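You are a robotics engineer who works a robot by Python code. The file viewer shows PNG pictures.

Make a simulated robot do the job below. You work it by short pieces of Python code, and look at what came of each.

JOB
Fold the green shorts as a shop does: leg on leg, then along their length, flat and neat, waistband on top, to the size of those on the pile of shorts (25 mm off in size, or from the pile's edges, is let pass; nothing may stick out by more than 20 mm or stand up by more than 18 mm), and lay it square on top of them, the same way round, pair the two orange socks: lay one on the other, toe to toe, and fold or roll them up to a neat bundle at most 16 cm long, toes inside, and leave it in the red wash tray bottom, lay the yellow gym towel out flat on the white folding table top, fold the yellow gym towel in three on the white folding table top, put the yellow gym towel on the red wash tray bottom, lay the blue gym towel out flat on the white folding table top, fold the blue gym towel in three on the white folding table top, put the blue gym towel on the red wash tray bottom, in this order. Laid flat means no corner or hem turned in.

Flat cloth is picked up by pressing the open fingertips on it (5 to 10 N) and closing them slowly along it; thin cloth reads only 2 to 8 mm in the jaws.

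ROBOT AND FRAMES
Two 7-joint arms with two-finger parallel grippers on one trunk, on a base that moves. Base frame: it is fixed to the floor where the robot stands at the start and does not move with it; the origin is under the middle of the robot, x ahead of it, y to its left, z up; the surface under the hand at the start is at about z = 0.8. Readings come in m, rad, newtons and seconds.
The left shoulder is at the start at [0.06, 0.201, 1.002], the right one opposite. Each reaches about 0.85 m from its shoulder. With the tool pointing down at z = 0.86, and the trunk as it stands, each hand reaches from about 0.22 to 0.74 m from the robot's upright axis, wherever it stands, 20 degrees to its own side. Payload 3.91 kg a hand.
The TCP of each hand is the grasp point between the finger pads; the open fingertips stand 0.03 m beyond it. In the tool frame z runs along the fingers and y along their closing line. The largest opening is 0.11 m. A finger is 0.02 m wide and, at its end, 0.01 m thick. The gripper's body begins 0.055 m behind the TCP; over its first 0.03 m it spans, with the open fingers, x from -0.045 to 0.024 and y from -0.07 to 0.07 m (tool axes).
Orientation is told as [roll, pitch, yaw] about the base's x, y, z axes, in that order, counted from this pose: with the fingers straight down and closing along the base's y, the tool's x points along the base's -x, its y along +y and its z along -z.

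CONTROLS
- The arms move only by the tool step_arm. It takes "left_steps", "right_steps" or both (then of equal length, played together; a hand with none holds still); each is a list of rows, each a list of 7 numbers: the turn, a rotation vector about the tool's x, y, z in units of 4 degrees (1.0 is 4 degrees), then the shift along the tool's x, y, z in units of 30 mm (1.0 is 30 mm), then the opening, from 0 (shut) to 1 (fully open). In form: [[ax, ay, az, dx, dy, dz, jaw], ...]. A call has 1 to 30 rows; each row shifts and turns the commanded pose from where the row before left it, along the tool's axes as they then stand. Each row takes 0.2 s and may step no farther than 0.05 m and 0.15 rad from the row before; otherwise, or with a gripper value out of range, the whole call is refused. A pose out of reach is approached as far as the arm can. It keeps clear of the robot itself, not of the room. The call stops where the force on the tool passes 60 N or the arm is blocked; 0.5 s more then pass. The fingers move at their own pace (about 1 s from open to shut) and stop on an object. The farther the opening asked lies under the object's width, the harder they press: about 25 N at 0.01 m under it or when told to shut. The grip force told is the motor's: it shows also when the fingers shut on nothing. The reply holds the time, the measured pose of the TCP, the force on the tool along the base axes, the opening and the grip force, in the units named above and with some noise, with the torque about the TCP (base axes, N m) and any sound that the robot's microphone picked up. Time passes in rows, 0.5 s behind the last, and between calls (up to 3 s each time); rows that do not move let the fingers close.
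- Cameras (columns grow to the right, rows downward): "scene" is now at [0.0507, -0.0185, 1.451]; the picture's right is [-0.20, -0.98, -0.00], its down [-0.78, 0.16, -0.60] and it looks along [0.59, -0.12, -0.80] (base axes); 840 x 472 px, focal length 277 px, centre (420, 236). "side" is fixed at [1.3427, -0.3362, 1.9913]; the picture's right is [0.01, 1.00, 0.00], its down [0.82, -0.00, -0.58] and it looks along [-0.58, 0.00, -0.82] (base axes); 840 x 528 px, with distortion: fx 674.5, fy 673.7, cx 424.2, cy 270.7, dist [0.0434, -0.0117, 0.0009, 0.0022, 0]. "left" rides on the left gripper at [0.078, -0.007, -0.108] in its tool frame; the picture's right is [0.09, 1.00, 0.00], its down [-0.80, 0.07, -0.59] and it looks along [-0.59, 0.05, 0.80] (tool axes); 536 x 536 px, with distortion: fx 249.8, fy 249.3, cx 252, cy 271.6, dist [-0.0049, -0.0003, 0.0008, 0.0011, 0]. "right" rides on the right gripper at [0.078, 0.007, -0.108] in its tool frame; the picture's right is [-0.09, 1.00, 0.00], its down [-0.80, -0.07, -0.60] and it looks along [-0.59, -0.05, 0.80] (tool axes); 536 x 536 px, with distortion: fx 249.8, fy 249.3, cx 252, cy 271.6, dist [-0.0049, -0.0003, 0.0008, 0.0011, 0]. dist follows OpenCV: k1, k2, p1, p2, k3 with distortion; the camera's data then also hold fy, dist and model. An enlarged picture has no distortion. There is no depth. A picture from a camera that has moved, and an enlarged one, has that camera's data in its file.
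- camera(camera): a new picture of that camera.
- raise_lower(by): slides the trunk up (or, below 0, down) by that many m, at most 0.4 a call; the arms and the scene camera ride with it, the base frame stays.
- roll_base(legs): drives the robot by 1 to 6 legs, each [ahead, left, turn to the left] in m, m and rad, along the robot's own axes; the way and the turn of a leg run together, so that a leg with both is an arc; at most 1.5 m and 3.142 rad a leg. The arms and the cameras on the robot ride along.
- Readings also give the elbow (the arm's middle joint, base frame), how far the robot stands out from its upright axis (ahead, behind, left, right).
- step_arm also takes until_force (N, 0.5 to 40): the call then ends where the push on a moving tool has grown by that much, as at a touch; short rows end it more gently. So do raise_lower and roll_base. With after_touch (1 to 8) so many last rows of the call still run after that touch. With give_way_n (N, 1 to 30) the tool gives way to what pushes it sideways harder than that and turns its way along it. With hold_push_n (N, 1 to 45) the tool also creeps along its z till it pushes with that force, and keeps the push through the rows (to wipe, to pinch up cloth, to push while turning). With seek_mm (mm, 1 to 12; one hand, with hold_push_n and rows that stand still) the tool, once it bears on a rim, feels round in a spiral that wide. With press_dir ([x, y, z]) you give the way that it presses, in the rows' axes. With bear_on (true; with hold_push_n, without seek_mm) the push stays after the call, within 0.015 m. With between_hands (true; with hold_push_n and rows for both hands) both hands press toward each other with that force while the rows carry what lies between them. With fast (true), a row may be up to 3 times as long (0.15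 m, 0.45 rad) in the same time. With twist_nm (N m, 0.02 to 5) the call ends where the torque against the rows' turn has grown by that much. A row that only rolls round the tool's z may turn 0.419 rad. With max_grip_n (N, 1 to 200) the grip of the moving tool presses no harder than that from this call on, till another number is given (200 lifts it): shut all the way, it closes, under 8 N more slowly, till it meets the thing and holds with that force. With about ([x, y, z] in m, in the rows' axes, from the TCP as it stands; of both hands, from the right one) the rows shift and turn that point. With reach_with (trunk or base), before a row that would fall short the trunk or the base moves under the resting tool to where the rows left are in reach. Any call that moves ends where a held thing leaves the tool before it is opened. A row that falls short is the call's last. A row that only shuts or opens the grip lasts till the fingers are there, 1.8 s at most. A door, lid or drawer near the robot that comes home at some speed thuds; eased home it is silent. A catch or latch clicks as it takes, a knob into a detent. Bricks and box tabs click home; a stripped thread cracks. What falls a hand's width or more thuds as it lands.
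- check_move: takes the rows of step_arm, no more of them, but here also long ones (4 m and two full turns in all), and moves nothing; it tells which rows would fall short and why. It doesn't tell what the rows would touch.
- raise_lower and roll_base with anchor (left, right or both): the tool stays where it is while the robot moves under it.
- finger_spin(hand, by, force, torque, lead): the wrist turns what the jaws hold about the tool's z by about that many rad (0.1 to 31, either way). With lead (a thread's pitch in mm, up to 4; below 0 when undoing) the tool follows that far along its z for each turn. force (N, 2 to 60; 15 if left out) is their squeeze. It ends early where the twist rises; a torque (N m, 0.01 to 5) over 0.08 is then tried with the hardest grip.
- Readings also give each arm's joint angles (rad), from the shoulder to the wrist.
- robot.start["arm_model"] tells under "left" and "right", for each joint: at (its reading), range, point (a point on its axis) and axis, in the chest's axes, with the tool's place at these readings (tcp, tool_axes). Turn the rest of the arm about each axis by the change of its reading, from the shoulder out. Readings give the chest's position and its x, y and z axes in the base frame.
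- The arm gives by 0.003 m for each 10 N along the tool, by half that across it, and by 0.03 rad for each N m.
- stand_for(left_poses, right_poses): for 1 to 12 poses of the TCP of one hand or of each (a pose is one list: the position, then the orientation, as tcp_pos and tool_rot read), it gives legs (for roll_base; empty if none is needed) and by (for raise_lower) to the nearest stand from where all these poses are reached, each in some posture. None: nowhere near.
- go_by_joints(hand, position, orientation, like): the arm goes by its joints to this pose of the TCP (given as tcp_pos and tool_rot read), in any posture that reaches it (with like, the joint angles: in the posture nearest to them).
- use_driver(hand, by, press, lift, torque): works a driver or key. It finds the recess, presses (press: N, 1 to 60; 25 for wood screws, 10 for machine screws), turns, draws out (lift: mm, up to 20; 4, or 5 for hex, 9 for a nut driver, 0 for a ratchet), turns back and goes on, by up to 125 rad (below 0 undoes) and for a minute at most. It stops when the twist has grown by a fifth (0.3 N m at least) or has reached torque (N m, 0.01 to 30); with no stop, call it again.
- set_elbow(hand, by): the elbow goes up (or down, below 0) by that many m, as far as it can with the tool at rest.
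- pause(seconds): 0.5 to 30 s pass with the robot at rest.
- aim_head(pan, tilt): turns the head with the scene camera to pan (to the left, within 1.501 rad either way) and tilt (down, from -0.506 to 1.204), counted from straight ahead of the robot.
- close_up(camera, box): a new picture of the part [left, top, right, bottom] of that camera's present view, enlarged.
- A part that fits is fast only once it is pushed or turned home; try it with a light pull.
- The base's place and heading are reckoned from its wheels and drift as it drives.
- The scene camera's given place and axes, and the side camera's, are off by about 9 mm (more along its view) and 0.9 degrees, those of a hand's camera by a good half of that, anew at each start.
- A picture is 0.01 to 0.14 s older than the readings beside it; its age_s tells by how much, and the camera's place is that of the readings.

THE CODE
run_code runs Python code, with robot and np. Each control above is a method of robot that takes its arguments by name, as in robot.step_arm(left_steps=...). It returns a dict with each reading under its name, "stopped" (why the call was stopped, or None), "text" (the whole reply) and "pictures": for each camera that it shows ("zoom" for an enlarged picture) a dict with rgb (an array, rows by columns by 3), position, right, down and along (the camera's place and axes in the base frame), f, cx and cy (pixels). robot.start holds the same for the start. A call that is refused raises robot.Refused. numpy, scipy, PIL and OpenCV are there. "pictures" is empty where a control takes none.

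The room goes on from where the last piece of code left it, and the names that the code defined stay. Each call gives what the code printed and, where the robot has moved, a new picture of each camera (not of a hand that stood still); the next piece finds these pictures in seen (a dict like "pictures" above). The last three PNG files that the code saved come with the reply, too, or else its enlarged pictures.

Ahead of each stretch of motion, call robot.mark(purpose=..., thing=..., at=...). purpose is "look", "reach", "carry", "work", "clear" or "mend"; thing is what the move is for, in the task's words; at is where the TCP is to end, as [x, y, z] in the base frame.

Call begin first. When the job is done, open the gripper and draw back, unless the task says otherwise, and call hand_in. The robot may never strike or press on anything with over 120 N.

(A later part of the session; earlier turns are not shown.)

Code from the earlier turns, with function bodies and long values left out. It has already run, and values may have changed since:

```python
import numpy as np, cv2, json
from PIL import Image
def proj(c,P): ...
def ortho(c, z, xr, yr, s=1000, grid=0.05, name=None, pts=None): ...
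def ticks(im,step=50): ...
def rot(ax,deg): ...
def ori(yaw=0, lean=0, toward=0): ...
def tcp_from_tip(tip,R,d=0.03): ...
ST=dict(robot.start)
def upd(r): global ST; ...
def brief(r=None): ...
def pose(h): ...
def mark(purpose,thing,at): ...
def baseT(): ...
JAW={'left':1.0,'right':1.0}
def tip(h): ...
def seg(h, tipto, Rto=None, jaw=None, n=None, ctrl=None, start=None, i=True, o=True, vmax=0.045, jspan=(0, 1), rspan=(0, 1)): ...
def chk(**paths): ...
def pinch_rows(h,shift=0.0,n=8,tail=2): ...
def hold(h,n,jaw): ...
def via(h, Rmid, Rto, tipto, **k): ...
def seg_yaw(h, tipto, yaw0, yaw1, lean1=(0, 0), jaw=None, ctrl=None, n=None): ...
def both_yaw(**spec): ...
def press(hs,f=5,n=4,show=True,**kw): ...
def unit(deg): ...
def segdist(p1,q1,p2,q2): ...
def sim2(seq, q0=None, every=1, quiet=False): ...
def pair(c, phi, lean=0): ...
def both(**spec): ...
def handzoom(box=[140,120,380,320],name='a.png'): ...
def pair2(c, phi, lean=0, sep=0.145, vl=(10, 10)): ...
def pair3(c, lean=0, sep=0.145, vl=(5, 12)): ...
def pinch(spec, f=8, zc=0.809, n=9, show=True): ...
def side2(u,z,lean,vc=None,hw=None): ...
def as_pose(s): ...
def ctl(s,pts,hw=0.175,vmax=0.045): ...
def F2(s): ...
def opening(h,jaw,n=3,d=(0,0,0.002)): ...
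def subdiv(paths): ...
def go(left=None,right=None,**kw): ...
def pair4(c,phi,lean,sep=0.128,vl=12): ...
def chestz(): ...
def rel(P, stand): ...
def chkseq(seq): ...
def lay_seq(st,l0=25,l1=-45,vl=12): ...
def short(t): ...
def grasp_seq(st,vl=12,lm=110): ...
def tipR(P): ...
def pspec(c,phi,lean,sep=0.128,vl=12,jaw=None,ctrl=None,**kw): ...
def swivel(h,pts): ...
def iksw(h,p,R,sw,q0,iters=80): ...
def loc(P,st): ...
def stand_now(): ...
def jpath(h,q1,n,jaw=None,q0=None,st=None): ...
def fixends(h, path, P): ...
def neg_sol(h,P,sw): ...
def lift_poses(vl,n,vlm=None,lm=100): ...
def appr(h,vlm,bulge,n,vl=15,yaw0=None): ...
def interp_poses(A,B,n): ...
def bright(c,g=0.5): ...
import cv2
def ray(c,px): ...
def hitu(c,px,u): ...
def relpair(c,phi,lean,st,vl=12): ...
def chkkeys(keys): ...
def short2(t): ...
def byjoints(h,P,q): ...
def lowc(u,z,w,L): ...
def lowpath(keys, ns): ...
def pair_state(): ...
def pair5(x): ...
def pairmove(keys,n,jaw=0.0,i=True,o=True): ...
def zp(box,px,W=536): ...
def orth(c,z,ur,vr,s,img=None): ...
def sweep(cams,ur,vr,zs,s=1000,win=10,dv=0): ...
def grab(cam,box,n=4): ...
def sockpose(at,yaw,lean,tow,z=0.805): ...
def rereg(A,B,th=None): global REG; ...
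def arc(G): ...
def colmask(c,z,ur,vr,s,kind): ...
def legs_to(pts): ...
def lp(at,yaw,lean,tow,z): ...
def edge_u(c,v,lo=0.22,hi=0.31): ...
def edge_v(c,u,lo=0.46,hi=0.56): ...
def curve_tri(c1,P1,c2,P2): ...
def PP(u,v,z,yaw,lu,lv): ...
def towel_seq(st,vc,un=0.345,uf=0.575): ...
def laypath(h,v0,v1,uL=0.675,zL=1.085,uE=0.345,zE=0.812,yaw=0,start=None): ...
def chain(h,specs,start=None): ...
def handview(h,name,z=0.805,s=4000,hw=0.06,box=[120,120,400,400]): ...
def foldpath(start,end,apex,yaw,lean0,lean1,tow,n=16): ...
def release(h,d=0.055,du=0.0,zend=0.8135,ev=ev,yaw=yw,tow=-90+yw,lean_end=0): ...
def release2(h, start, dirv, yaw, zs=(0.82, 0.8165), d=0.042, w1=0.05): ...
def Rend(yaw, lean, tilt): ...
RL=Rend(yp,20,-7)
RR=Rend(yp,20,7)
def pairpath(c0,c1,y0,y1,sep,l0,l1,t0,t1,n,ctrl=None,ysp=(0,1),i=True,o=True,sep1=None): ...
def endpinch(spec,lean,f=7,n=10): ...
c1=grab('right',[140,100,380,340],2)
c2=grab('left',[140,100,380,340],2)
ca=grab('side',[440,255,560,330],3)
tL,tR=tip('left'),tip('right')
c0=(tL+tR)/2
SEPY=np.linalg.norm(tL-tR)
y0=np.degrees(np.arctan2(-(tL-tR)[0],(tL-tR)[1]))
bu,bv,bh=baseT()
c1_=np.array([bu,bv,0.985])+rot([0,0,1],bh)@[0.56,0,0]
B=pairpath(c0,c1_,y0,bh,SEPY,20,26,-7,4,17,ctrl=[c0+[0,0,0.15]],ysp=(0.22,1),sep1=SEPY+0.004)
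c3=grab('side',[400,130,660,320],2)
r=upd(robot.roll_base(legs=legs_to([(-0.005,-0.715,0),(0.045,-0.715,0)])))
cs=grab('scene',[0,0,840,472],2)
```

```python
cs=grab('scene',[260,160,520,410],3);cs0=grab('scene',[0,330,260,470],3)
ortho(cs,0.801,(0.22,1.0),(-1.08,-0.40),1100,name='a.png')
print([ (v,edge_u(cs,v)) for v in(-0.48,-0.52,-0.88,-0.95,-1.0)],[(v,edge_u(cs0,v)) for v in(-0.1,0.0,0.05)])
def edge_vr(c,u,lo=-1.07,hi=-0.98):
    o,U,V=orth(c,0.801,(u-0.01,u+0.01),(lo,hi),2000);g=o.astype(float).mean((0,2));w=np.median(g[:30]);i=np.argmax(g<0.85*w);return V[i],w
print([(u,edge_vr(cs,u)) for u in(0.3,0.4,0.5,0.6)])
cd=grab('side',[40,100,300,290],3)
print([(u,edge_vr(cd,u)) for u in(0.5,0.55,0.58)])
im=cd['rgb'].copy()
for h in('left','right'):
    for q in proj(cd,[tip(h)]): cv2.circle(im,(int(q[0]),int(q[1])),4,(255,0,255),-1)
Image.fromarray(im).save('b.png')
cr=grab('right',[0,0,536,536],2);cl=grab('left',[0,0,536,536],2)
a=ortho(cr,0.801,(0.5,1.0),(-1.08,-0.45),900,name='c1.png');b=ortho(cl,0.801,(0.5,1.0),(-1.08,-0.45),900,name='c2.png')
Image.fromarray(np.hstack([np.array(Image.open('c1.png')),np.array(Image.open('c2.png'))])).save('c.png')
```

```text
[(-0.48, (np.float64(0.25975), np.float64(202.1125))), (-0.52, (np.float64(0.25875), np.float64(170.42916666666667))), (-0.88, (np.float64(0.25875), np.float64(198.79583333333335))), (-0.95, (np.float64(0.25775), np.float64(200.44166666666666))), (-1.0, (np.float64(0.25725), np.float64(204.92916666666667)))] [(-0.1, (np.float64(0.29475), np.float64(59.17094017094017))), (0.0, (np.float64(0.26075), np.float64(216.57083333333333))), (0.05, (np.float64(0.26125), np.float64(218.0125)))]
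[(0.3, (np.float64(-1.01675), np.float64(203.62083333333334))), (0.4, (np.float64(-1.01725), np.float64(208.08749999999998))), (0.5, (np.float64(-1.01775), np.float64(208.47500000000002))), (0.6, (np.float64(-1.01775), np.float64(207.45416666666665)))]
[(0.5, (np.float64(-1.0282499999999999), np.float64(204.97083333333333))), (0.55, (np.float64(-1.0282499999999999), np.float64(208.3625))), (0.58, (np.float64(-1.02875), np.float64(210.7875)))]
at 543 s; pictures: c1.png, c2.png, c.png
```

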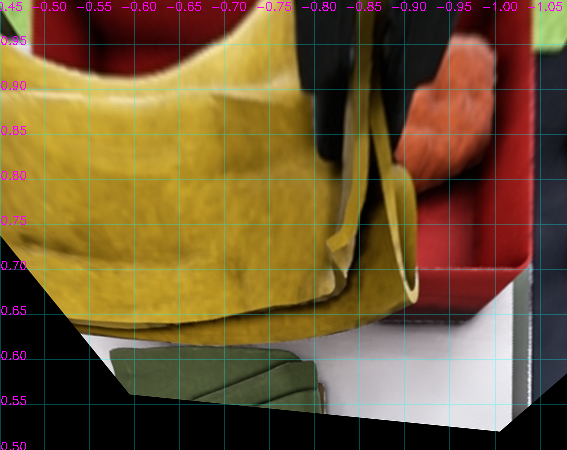

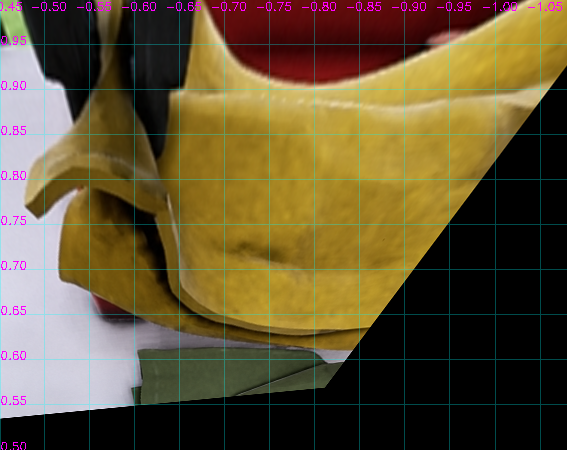

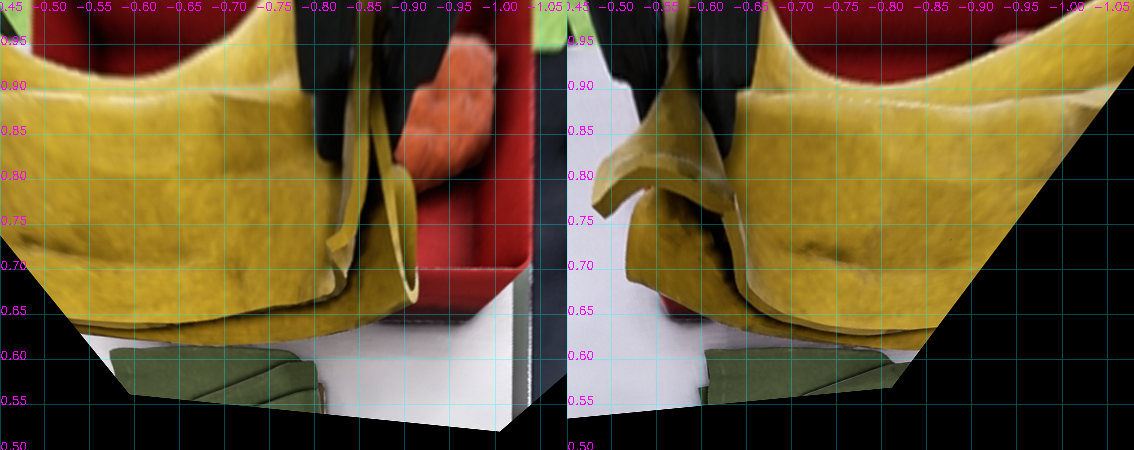

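```python
f=rereg([[0.261,-0.95],[0.261,0.0],[0.5,-1.0275]],[[0.258,-0.94],[0.261,0.01],[0.497,-1.0175]])
cs=grab('scene',[300,165,480,265],3)
ortho(cs,0.873,(0.58,1.0),(-1.05,-0.5),1400,name='a.png')
cd=grab('side',[0,235,290,400],3);ortho(cd,0.873,(0.58,1.0),(-1.05,-0.5),1400,name='b.png')
tL,tR=tip('left'),tip('right');c0=(tL+tR)/2;y0=np.degrees(np.arctan2(-(tL-tR)[0],(tL-tR)[1]));print(c0,y0,np.linalg.norm(tL-tR))
VC=-0.722
B1=pairpath(c0,[0.85,VC,0.868],y0,0,0.196,26,35,4,8,14,ctrl=[[0.74,VC,0.985],[0.79,VC,0.90]],sep1=0.191,o=False)
B2=pairpath([0.85,VC,0.868],[0.862,VC,0.820],0,0,0.191,35,35,8,8,5,ctrl=[[0.862,VC,0.855]],i=False)
chk(left=B1['left']+B2['left'],right=B1['right']+B2['right'])
for P in B1['left']+B2['left']:
    p,R=P[0],P[1];print(np.round(p+R[:,2]*0.03,3),'cam',np.round(p+R@[0.10,0,-0.108],3),'body',np.round(p+R@[0.024,0.07,-0.055],3),np.round(p+R@[-0.045,0,-0.055],3))
```

```text
dth -0.16359049628771133 shift [-0.002  0.01 ] base [ 0.044 -0.716 -0.231]
[ 0.6062 -0.7207  0.9828] -0.8350066152119501 0.19604523869960352
19 rows: every row is in reach
[ 0.612 -0.623  0.983] cam [ 0.462 -0.63   1.062] body [ 0.552 -0.558  1.053] [ 0.615 -0.629  1.079]
[ 0.626 -0.623  0.983] cam [ 0.475 -0.631  1.061] body [ 0.565 -0.559  1.052] [ 0.628 -0.629  1.078]
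[ 0.647 -0.623  0.981] cam [ 0.495 -0.632  1.058] body [ 0.585 -0.559  1.05 ] [ 0.648 -0.63   1.077]
[ 0.674 -0.624  0.976] cam [ 0.521 -0.633  1.051] body [ 0.611 -0.56   1.045] [ 0.674 -0.631  1.072]
[ 0.698 -0.624  0.969] cam [ 0.545 -0.635  1.042] body [ 0.635 -0.561  1.037] [ 0.698 -0.632  1.064]
[ 0.721 -0.625  0.959] cam [ 0.566 -0.636  1.031] body [ 0.656 -0.562  1.027] [ 0.719 -0.632  1.055]
[ 0.741 -0.625  0.948] cam [ 0.585 -0.637  1.018] body [ 0.675 -0.563  1.016] [ 0.737 -0.633  1.044]
[ 0.759 -0.625  0.936] cam [ 0.603 -0.639  1.004] body [ 0.692 -0.564  1.003] [ 0.755 -0.634  1.032]
[ 0.776 -0.625  0.924] cam [ 0.619 -0.64   0.989] body [ 0.708 -0.565  0.99 ] [ 0.77  -0.635  1.02 ]
[ 0.792 -0.626  0.911] cam [ 0.634 -0.641  0.974] body [ 0.723 -0.566  0.977] [ 0.785 -0.636  1.007]
[ 0.807 -0.626  0.899] cam [ 0.648 -0.642  0.96 ] body [ 0.737 -0.567  0.964] [ 0.799 -0.636  0.994]
[ 0.821 -0.626  0.887] cam [ 0.662 -0.643  0.946] body [ 0.75  -0.567  0.952] [ 0.812 -0.637  0.982]
[ 0.836 -0.626  0.877] cam [ 0.676 -0.645  0.934] body [ 0.763 -0.568  0.941] [ 0.825 -0.638  0.972]
[ 0.85  -0.626  0.868] cam [ 0.69  -0.646  0.923] body [ 0.776 -0.569  0.931] [ 0.839 -0.638  0.963]
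[ 0.855 -0.626  0.861] cam [ 0.695 -0.646  0.916] body [ 0.781 -0.569  0.924] [ 0.843 -0.638  0.956]
[ 0.858 -0.626  0.852] cam [ 0.698 -0.646  0.906] body [ 0.785 -0.569  0.915] [ 0.847 -0.638  0.946]
[ 0.861 -0.626  0.84 ] cam [ 0.7   -0.646  0.895] body [ 0.787 -0.569  0.903] [ 0.849 -0.638  0.935]
[ 0.862 -0.626  0.826] cam [ 0.702 -0.646  0.881] body [ 0.788 -0.569  0.889] [ 0.85  -0.638  0.921]
[ 0.862 -0.626  0.82 ] cam [ 0.702 -0.646  0.875] body [ 0.788 -0.569  0.883] [ 0.851 -0.638  0.915]
at 543 s; pictures: scene, side, a.png, b.png
```

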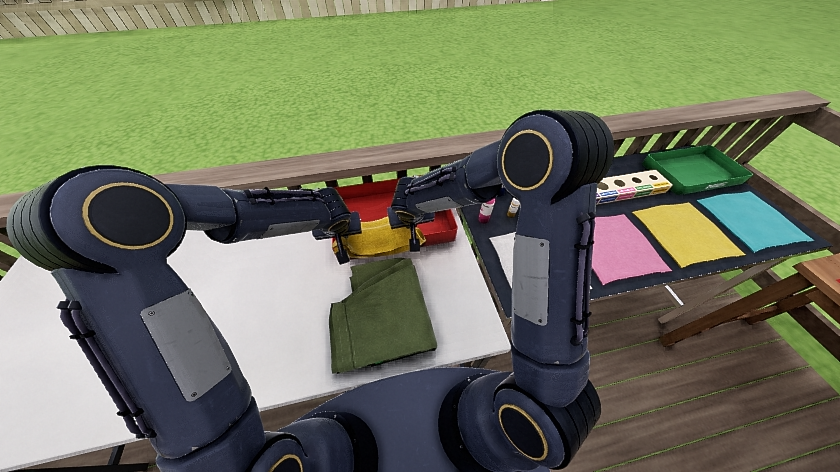

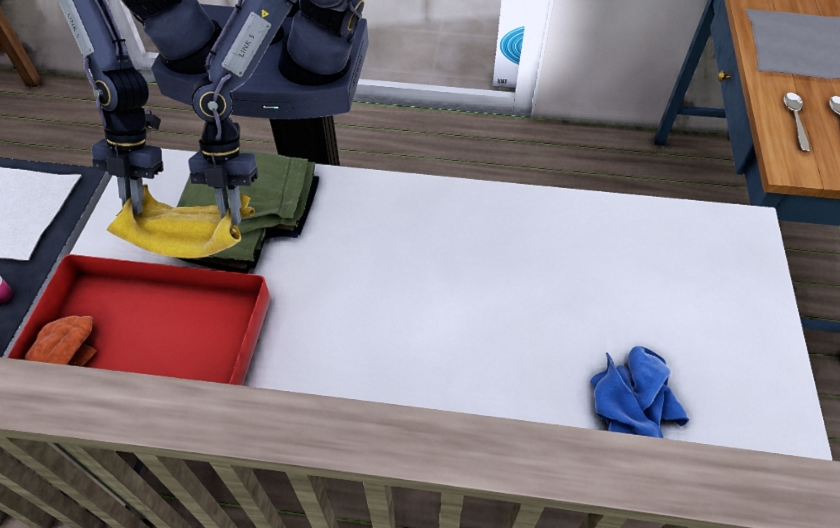

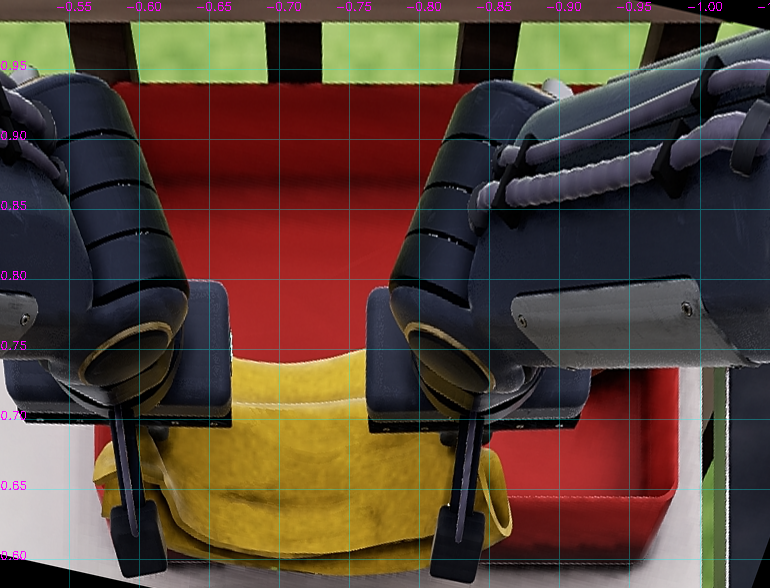

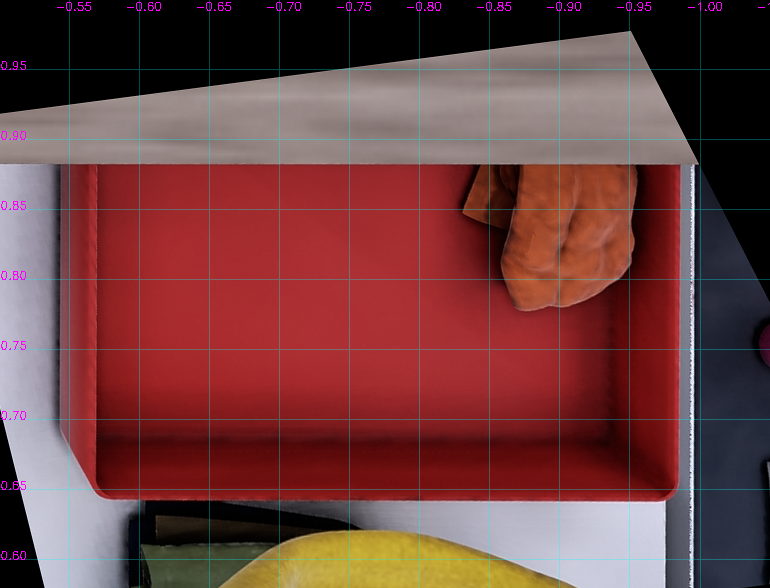

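```python
B1=pairpath(c0,[0.843,VC,0.872],y0,0,0.196,26,33,4,8,14,ctrl=[[0.74,VC,0.985],[0.785,VC,0.905]],sep1=0.191,o=False)
B2=pairpath([0.843,VC,0.872],[0.853,VC,0.820],0,0,0.191,33,33,8,8,6,ctrl=[[0.856,VC,0.858]],i=False)
chk(left=B1['left']+B2['left'],right=B1['right']+B2['right'])
mark('carry','yellow gym towel to the red wash tray',B2['left'][-1][0])
r=go(left=B1['left']+B2['left'],right=B1['right']+B2['right'])
cs=grab('scene',[310,165,480,260],3);cd=grab('side',[40,270,280,400],3)
Image.fromarray(bright(cs,0.7)).save('a.png');Image.fromarray(bright(cd,0.7)).save('b.png')
```

```text
20 rows: every row is in reach
left tipT [ 0.8548 -0.6261  0.8223] z [ 0.54  0.13 -0.83] w 0.009 F [0.6, 0.4, 6.6] q [-0.13  1.71  0.16  0.24 -0.95  0.79  0.56]
right tipT [ 0.8549 -0.8171  0.8221] z [ 0.54 -0.14 -0.83] w 0.0083 F [-0.3, -0.3, 5.4] q [-0.13  1.7   0.06  0.26 -0.83  0.76  0.54]
base [-0.0798, -0.6997, -0.185] chest z 1.1406 t 547.1
  left miss mm [1.7 0.5 2.3] deg 0.3
  right miss mm [1.8 0.3 2. ] deg 0.5
at 547 s; pictures: scene, right, left, side, a.png, b.png
```

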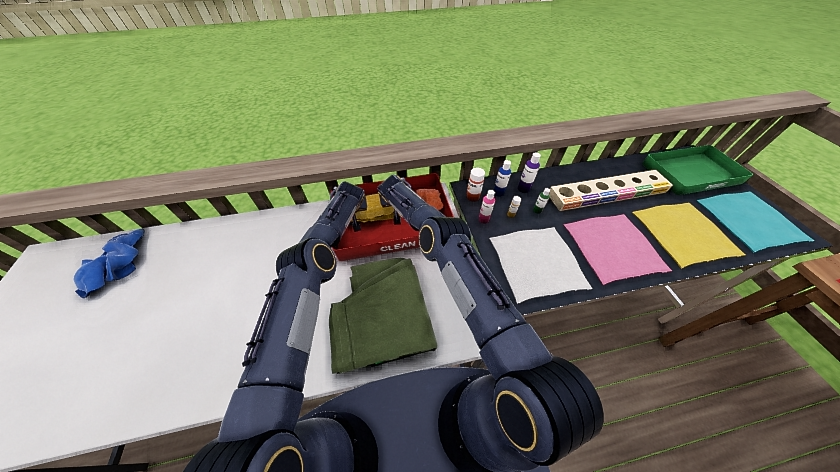

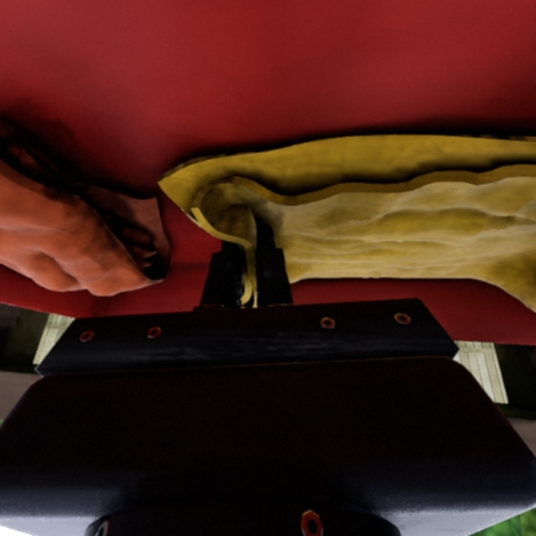

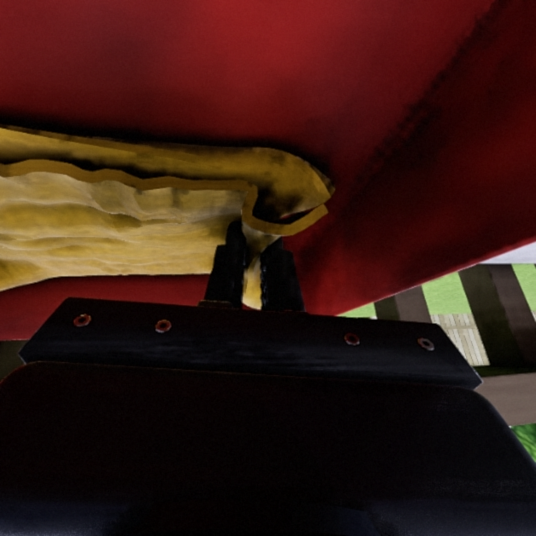

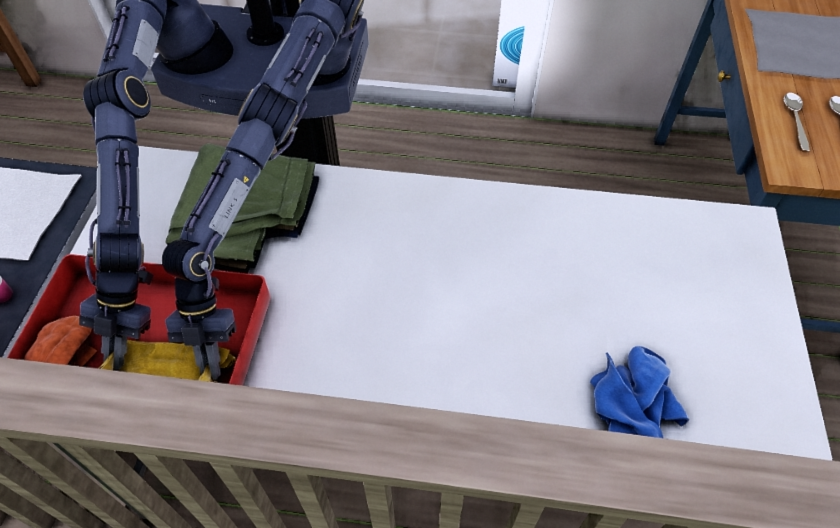

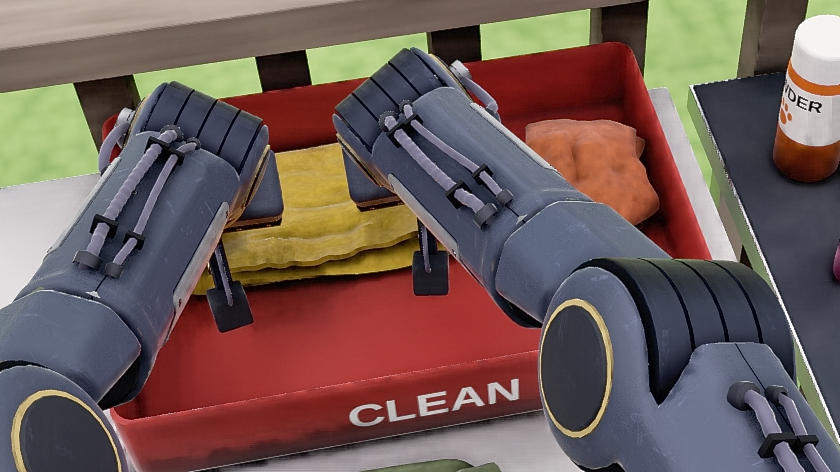

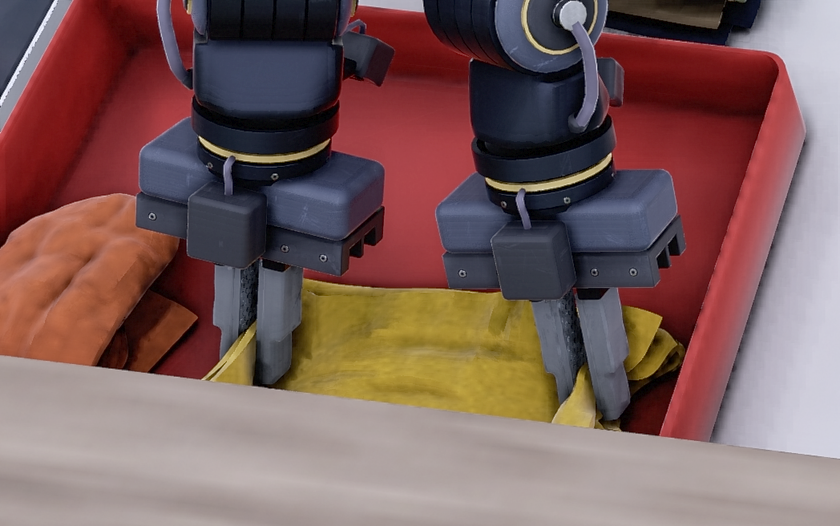

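```python
ortho(cs,0.815,(0.62,1.0),(-1.0,-0.54),1800,name='a.png');ortho(cd,0.815,(0.62,1.0),(-1.0,-0.54),1800,name='b.png')
c1=grab('right',[100,100,400,400],3);c2=grab('left',[130,100,430,400],3)
Image.fromarray(np.hstack([bright(c1,0.55),bright(c2,0.55)])).save('c.png')
```

```text
at 547 s; pictures: a.png, b.png, c.png
```

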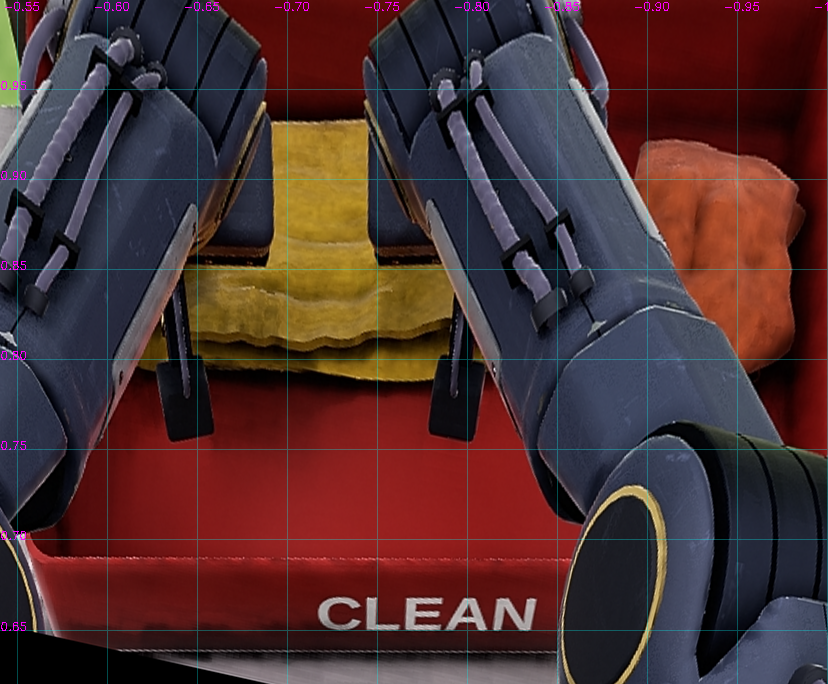

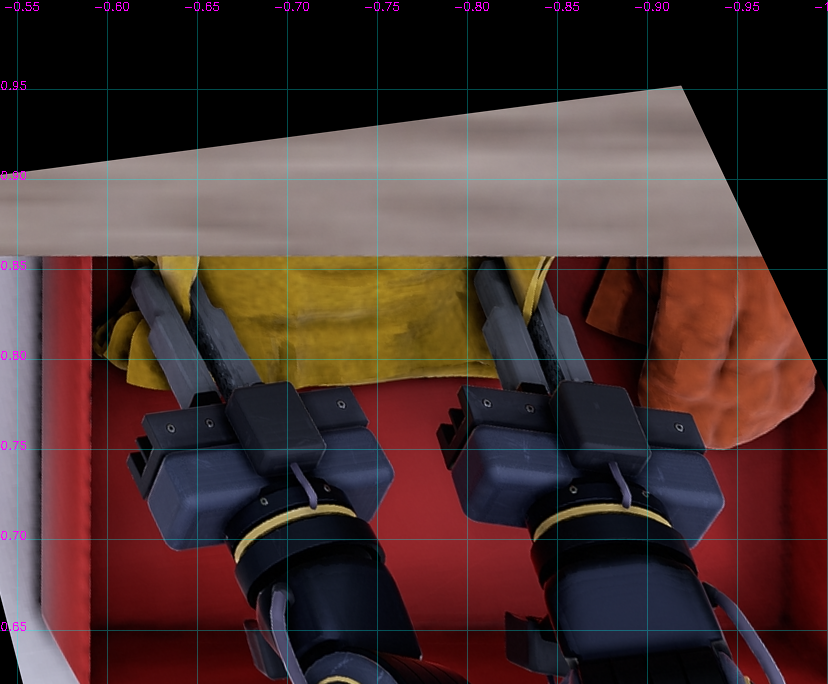

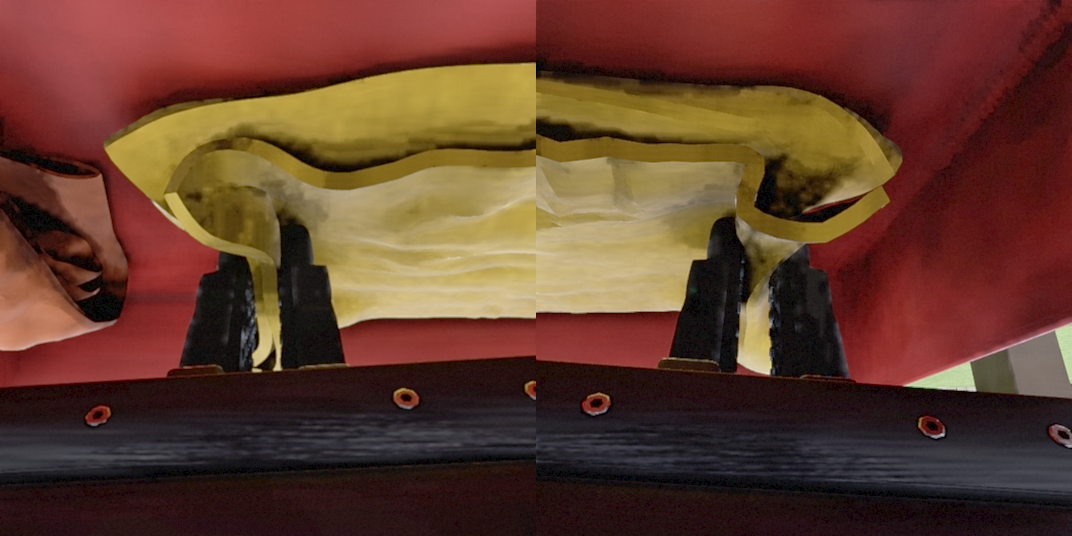

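```python
mark('clear','yellow gym towel',[0.815,-0.617,0.90])
P={}
for h,sg,w in(('left',1,0.036),('right',-1,0.044)):
    p,R=pose(h);t=tip(h);a=[]
    for w1,w2 in zip([0.018,0.027,w,w,w],[0.009,0.012,0.021,0.031,w]):
        a.append((tcp_from_tip(t+sg*R[:,1]*(w2-0.009)/2+[0,0,0.001],R),R,w1/0.11))
    t1=a[-1][0]+R[:,2]*0.03
    a+=seg(h,t1+[-0.022,0,0.058],R,start=a[-1],ctrl=[t1+[-0.003,0,0.03]],n=5)
    P[h]=a
chk(**P)
r=go(**P)
cs=grab('scene',[310,165,480,260],3);cd=grab('side',[40,270,280,400],3)
Image.fromarray(bright(cs,0.7)).save('a.png');Image.fromarray(bright(cd,0.7)).save('b.png')
c1=grab('right',[80,0,400,320],3);c2=grab('left',[110,0,430,320],3)
Image.fromarray(np.hstack([bright(c1,0.55),bright(c2,0.55)])).save('c.png')
```

```text
10 rows: every row is in reach
left tipT [ 0.8305 -0.6128  0.8795] z [ 0.54  0.14 -0.83] w 0.036 F [0.6, -0.2, 0.6] q [-0.14  1.41  0.07  0.7  -0.99  0.71  0.76]
right tipT [ 0.831  -0.8339  0.8808] z [ 0.54 -0.14 -0.83] w 0.0443 F [0.0, -0.1, 0.8] q [-0.16  1.4  -0.02  0.7  -0.87  0.67  0.69]
base [-0.0798, -0.6997, -0.185] chest z 1.1404 t 550.4
  left miss mm [-1.2 -0.3 -3.3] deg 0.5
  right miss mm [-0.3  0.6 -2. ] deg 0.7
at 550 s; pictures: scene, right, left, side, a.png, b.png, c.png
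```

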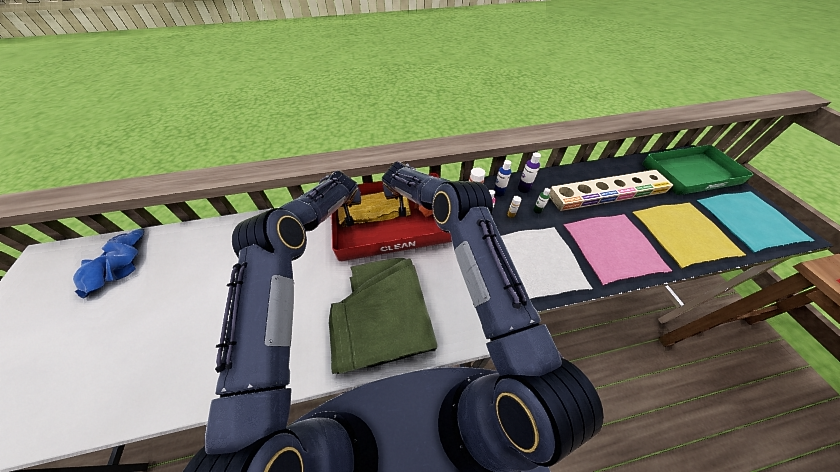

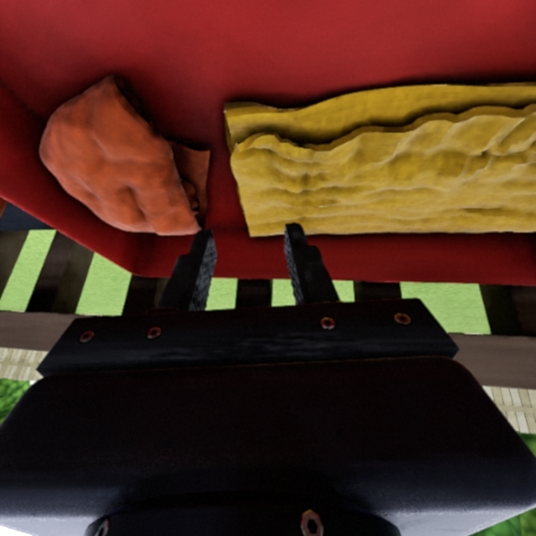

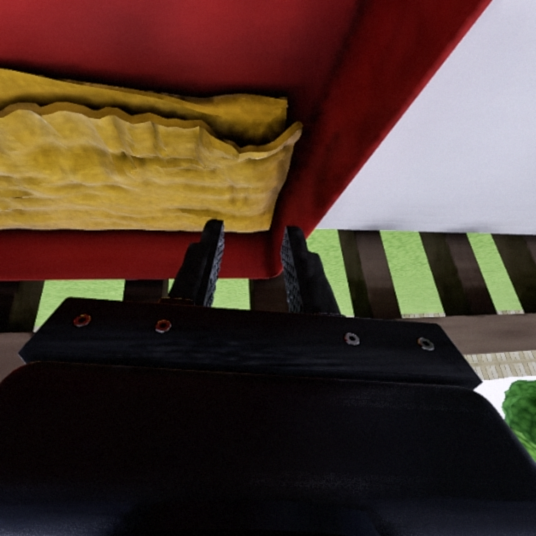

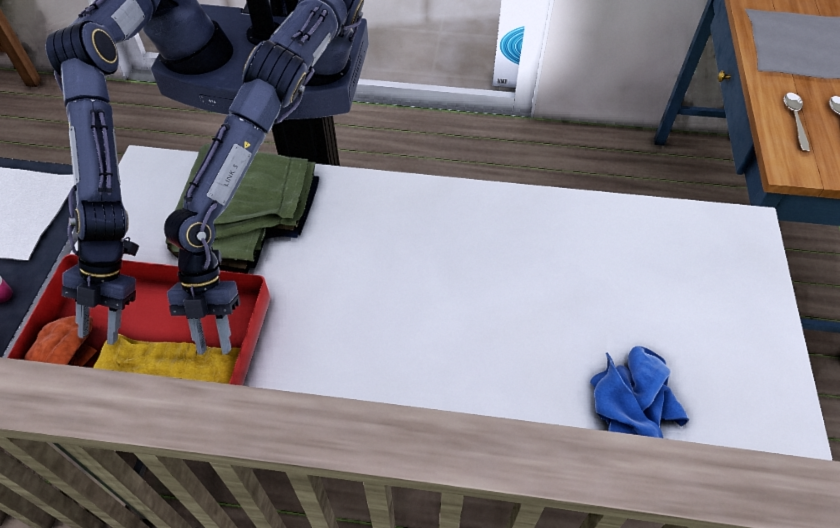

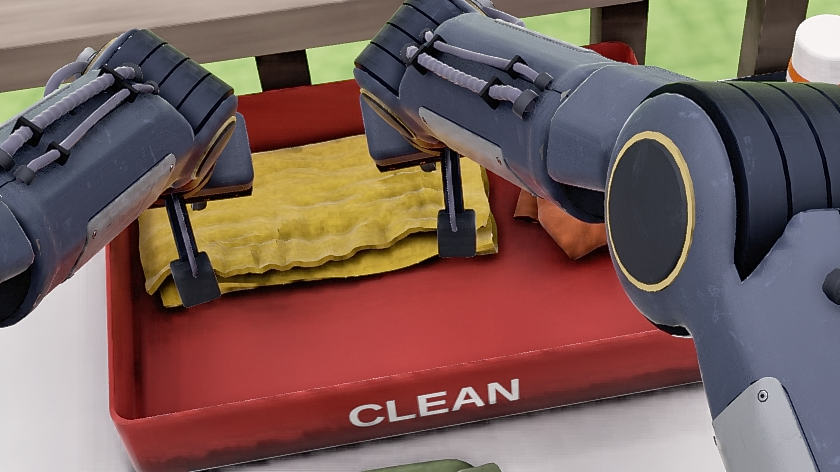

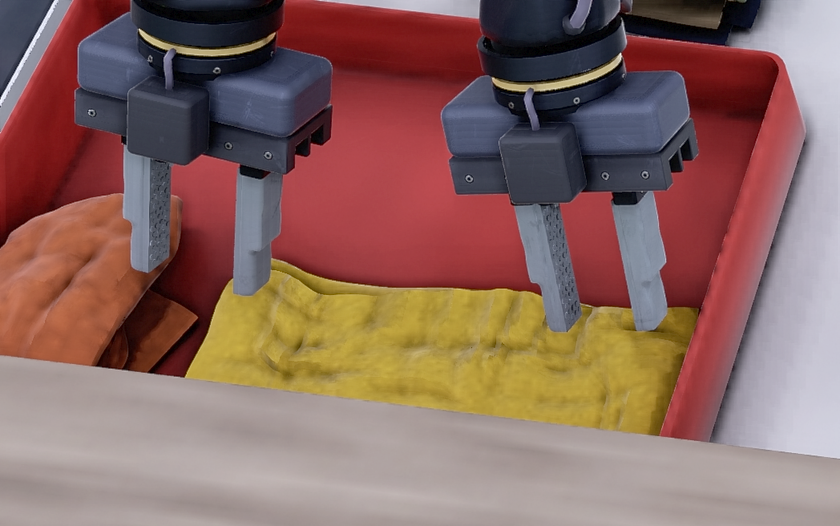

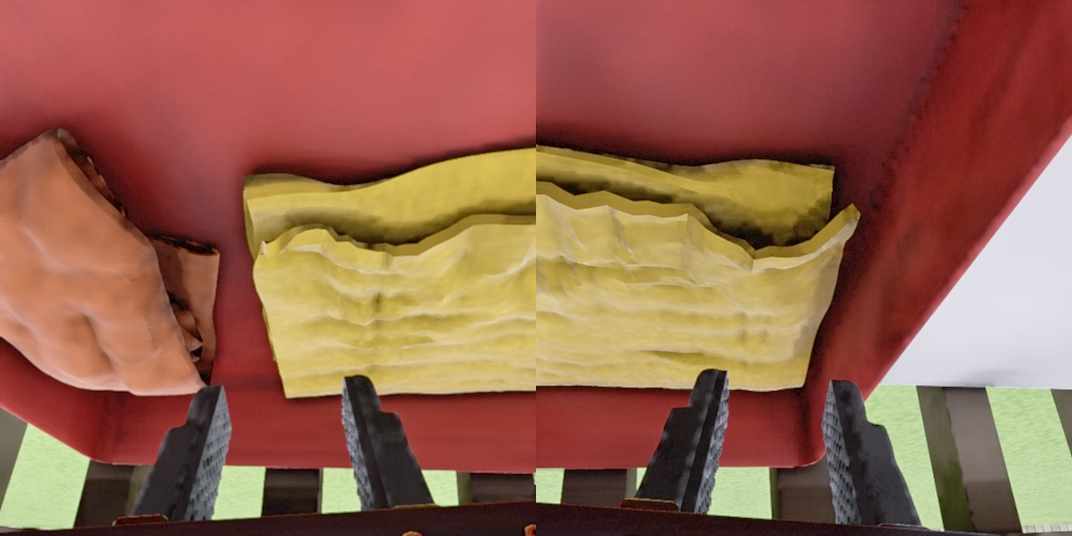

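```python
cR=grab('right',[200,40,536,260],4);cL=grab('left',[0,30,336,250],4)
Image.fromarray(ticks(bright(cR,0.55))).save('a.png');Image.fromarray(ticks(bright(cL,0.55))).save('b.png')
zs=np.arange(0.80,0.86,0.001)
Z,S,U,V=sweep([cR,cL],(0.77,0.94),(-0.80,-0.63),zs,s=1000,win=6)
import matplotlib
print(np.round(Z[::10,::17]*1000).astype(int));print(U[::10].round(3))
o1=ortho(cR,0.825,(0.76,0.96),(-0.88,-0.56),2000,name='c1.png',grid=0.02);o2=ortho(cL,0.825,(0.76,0.96),(-0.88,-0.56),2000,name='c2.png',grid=0.02)
Image.fromarray((255*(np.vstack([np.array(Image.open('c1.png')),np.array(Image.open('c2.png'))])/255.)**0.6).astype(np.uint8)).save('c.png')
Image.fromarray(ticks(bright(cR,0.55))).save('a.png');Image.fromarray(ticks(bright(cL,0.55))).save('b.png')
```

```text
Traceback (most recent call last):
  File "code192", line 5, in <module>
    import matplotlib
ModuleNotFoundError: No module named 'matplotlib'
at 550 s; pictures: a.png, b.png
```

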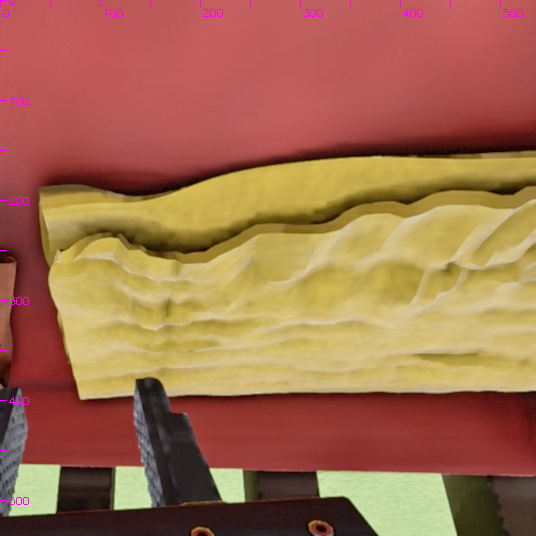

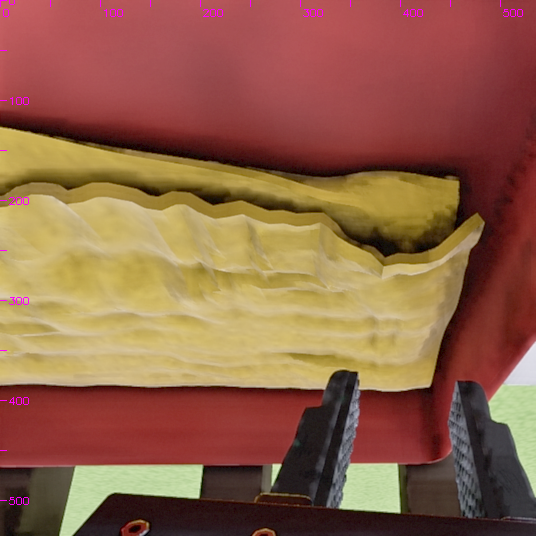

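```python
print(np.round(Z[::10,::17]*1000).astype(int));print(U[::10].round(3))
o1=ortho(cR,0.825,(0.76,0.96),(-0.88,-0.56),2000,name='c1.png',grid=0.02);o2=ortho(cL,0.825,(0.76,0.96),(-0.88,-0.56),2000,name='c2.png',grid=0.02)
Image.fromarray((255*(np.vstack([np.array(Image.open('c1.png')),np.array(Image.open('c2.png'))])/255.)**0.6).astype(np.uint8)).save('c.png')
ortho(cs,0.825,(0.76,0.96),(-0.88,-0.56),2000,name='a.png',grid=0.02);ortho(cd,0.825,(0.76,0.96),(-0.88,-0.56),2000,name='b.png',grid=0.02);
```

```text
[[841 818 819 819 819 819 818 820 820 820]
 [848 824 823 823 823 823 824 824 824 824]
 [808 800 827 828 828 828 828 829 828 829]
 [808 807 834 834 833 833 834 834 834 835]
 [811 814 839 839 824 825 839 824 823 840]
 [822 823 824 824 825 845 825 825 824 846]
 [811 826 828 850 850 851 851 851 851 849]
 [812 813 856 855 855 856 824 856 827 810]
 [825 858 859 825 826 825 826 827 859 816]
 [829 824 825 827 826 825 828 828 825 841]
 [821 826 812 828 826 824 826 832 826 824]
 [827 829 813 828 826 823 823 825 804 800]
 [800 833 803 829 827 824 824 832 806 804]
 [801 803 809 800 800 803 810 845 810 811]
 [806 812 800 806 802 806 813 827 820 817]
 [813 801 805 811 808 817 816 831 830 823]
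 [800 809 815 821 827 824 824 816 838 805]]
[0.94  0.93  0.92  0.91  0.9   0.89  0.88  0.869 0.859 0.849 0.839 0.829 0.819 0.809 0.799 0.79  0.78 ]
at 550 s; pictures: c.png, a.png, b.png
```

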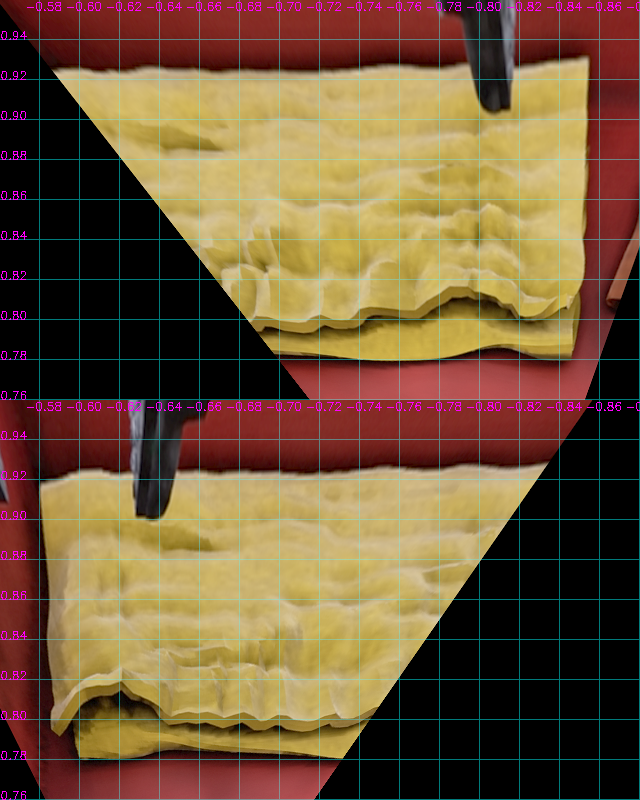

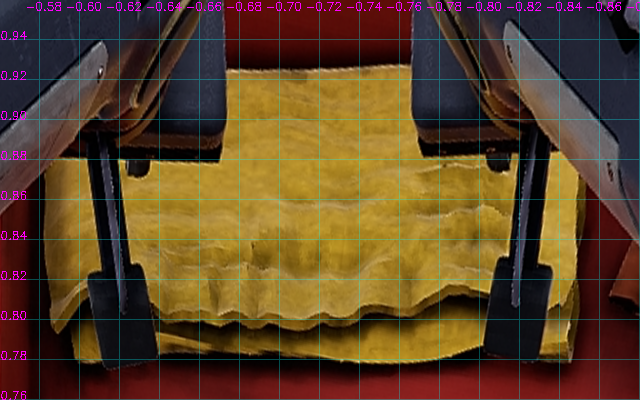

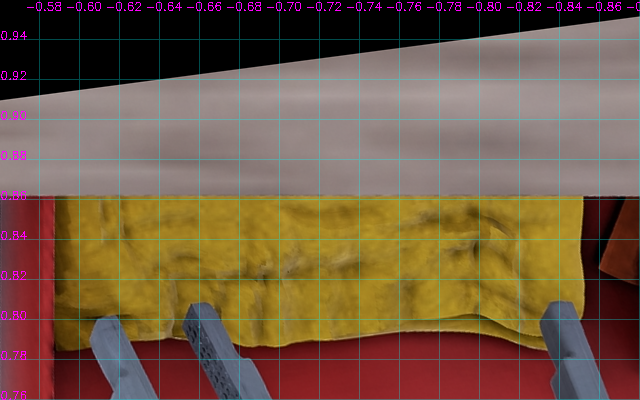

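```python
bd=grab('side',[570,335,720,445],5);bs=grab('scene',[50,220,190,305],5)
Image.fromarray(ticks(bright(bd,0.6))).save('a.png');Image.fromarray(ticks(bright(bs,0.6))).save('b.png')
print(bd['rgb'].shape,bs['rgb'].shape)
```

```text
(526, 840, 3) (472, 840, 3)
at 550 s; pictures: a.png, b.png
```

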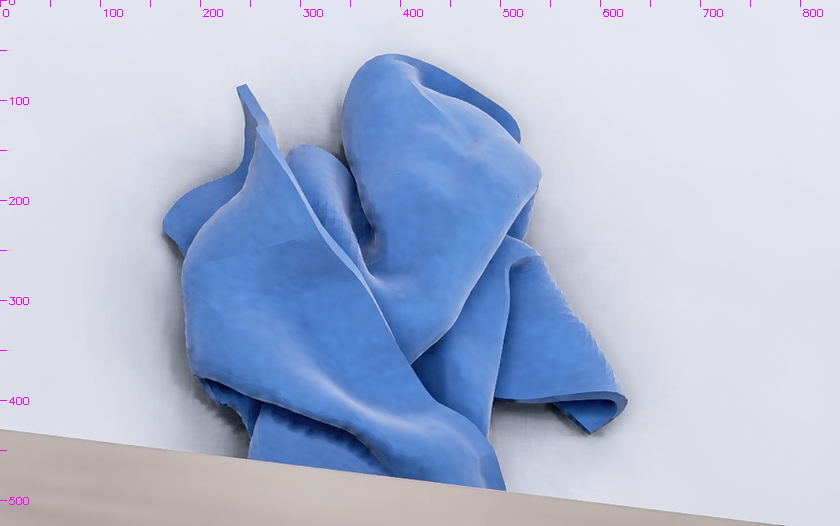

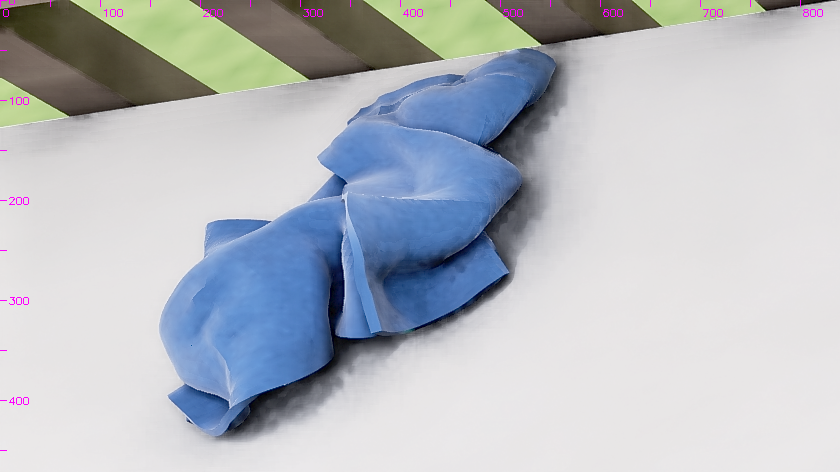

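```python
BS_tray=bs;BD0=bd
bu,bv,bh=baseT()
mark('clear','yellow gym towel',[0.55,-0.48,1.02])
A=both(left=dict(tipto=[bu+0.50,bv+0.24,1.0],Rto=ori(0,20,0),jaw=0.4,ctrl=[[0.79,-0.61,1.0]]),right=dict(tipto=[bu+0.50,bv-0.20,1.0],Rto=ori(0,20,0),jaw=0.4,ctrl=[[0.79,-0.84,1.0]]))
chk(**A)
r=go(show=False,**A);print(r['stopped'])
ty=grab('scene',[310,165,480,265],3);Image.fromarray(bright(ty,0.7)).save('c.png')
mark('reach','blue gym towel',[0.44,0.31,1.03])
r=upd(robot.roll_base(legs=legs_to([(-0.005,-0.66,0),(-0.005,-0.03,14)])));brief(r);print(baseT())
cs=grab('scene',[0,0,840,472],2)
print([(v,edge_u(cs,v)) for v in(-0.45,-0.35,-0.2,0.2,0.3,0.4)],[(u,edge_v(cs,u)) for u in(0.35,0.5,0.6,0.7,0.8)])
```

```text
15 rows: every row is in reach
None
left tipT [0.4272 0.3118 1.0008] z [ 0.33  0.07 -0.94] w 0.0425 F [0.6, -0.4, 0.5] q [ 0.18  0.41  0.19  1.95 -0.81  0.55  0.57]
right tipT [ 0.5284 -0.1169  0.9991] z [ 0.34  0.08 -0.94] w 0.0443 F [-0.1, 0.4, 0.4] q [-0.05  0.44  0.04  1.96 -0.79  0.53  0.66]
base [-0.0035, -0.0198, 0.048] chest z 1.1405 t 558.3
(np.float64(-0.003574361101649289), np.float64(-0.03333915058345806), np.float64(13.118990600190244))
[(-0.45, (np.float64(0.22675), np.float64(46.11666666666667))), (-0.35, (np.float64(0.29625), np.float64(204.87916666666666))), (-0.2, (np.float64(0.26375), np.float64(210.97083333333333))), (0.2, (np.float64(0.26925), np.float64(214.55416666666667))), (0.3, (np.float64(0.27075), np.float64(217.3125))), (0.4, (np.float64(0.27175), np.float64(218.30833333333334)))] [(0.35, (np.float64(0.4932500000000001), np.float64(218.85833333333332))), (0.5, (np.float64(0.48175000000000007), np.float64(220.47083333333333))), (0.6, (np.float64(0.47475000000000006), np.float64(32.94583333333333))), (0.7, (np.float64(0.48975), np.float64(221.39583333333334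))), (0.8, (np.float64(0.4877500000000001), np.float64(220.1375)))]
at 558 s; pictures: scene, right, left, side, c.png
```

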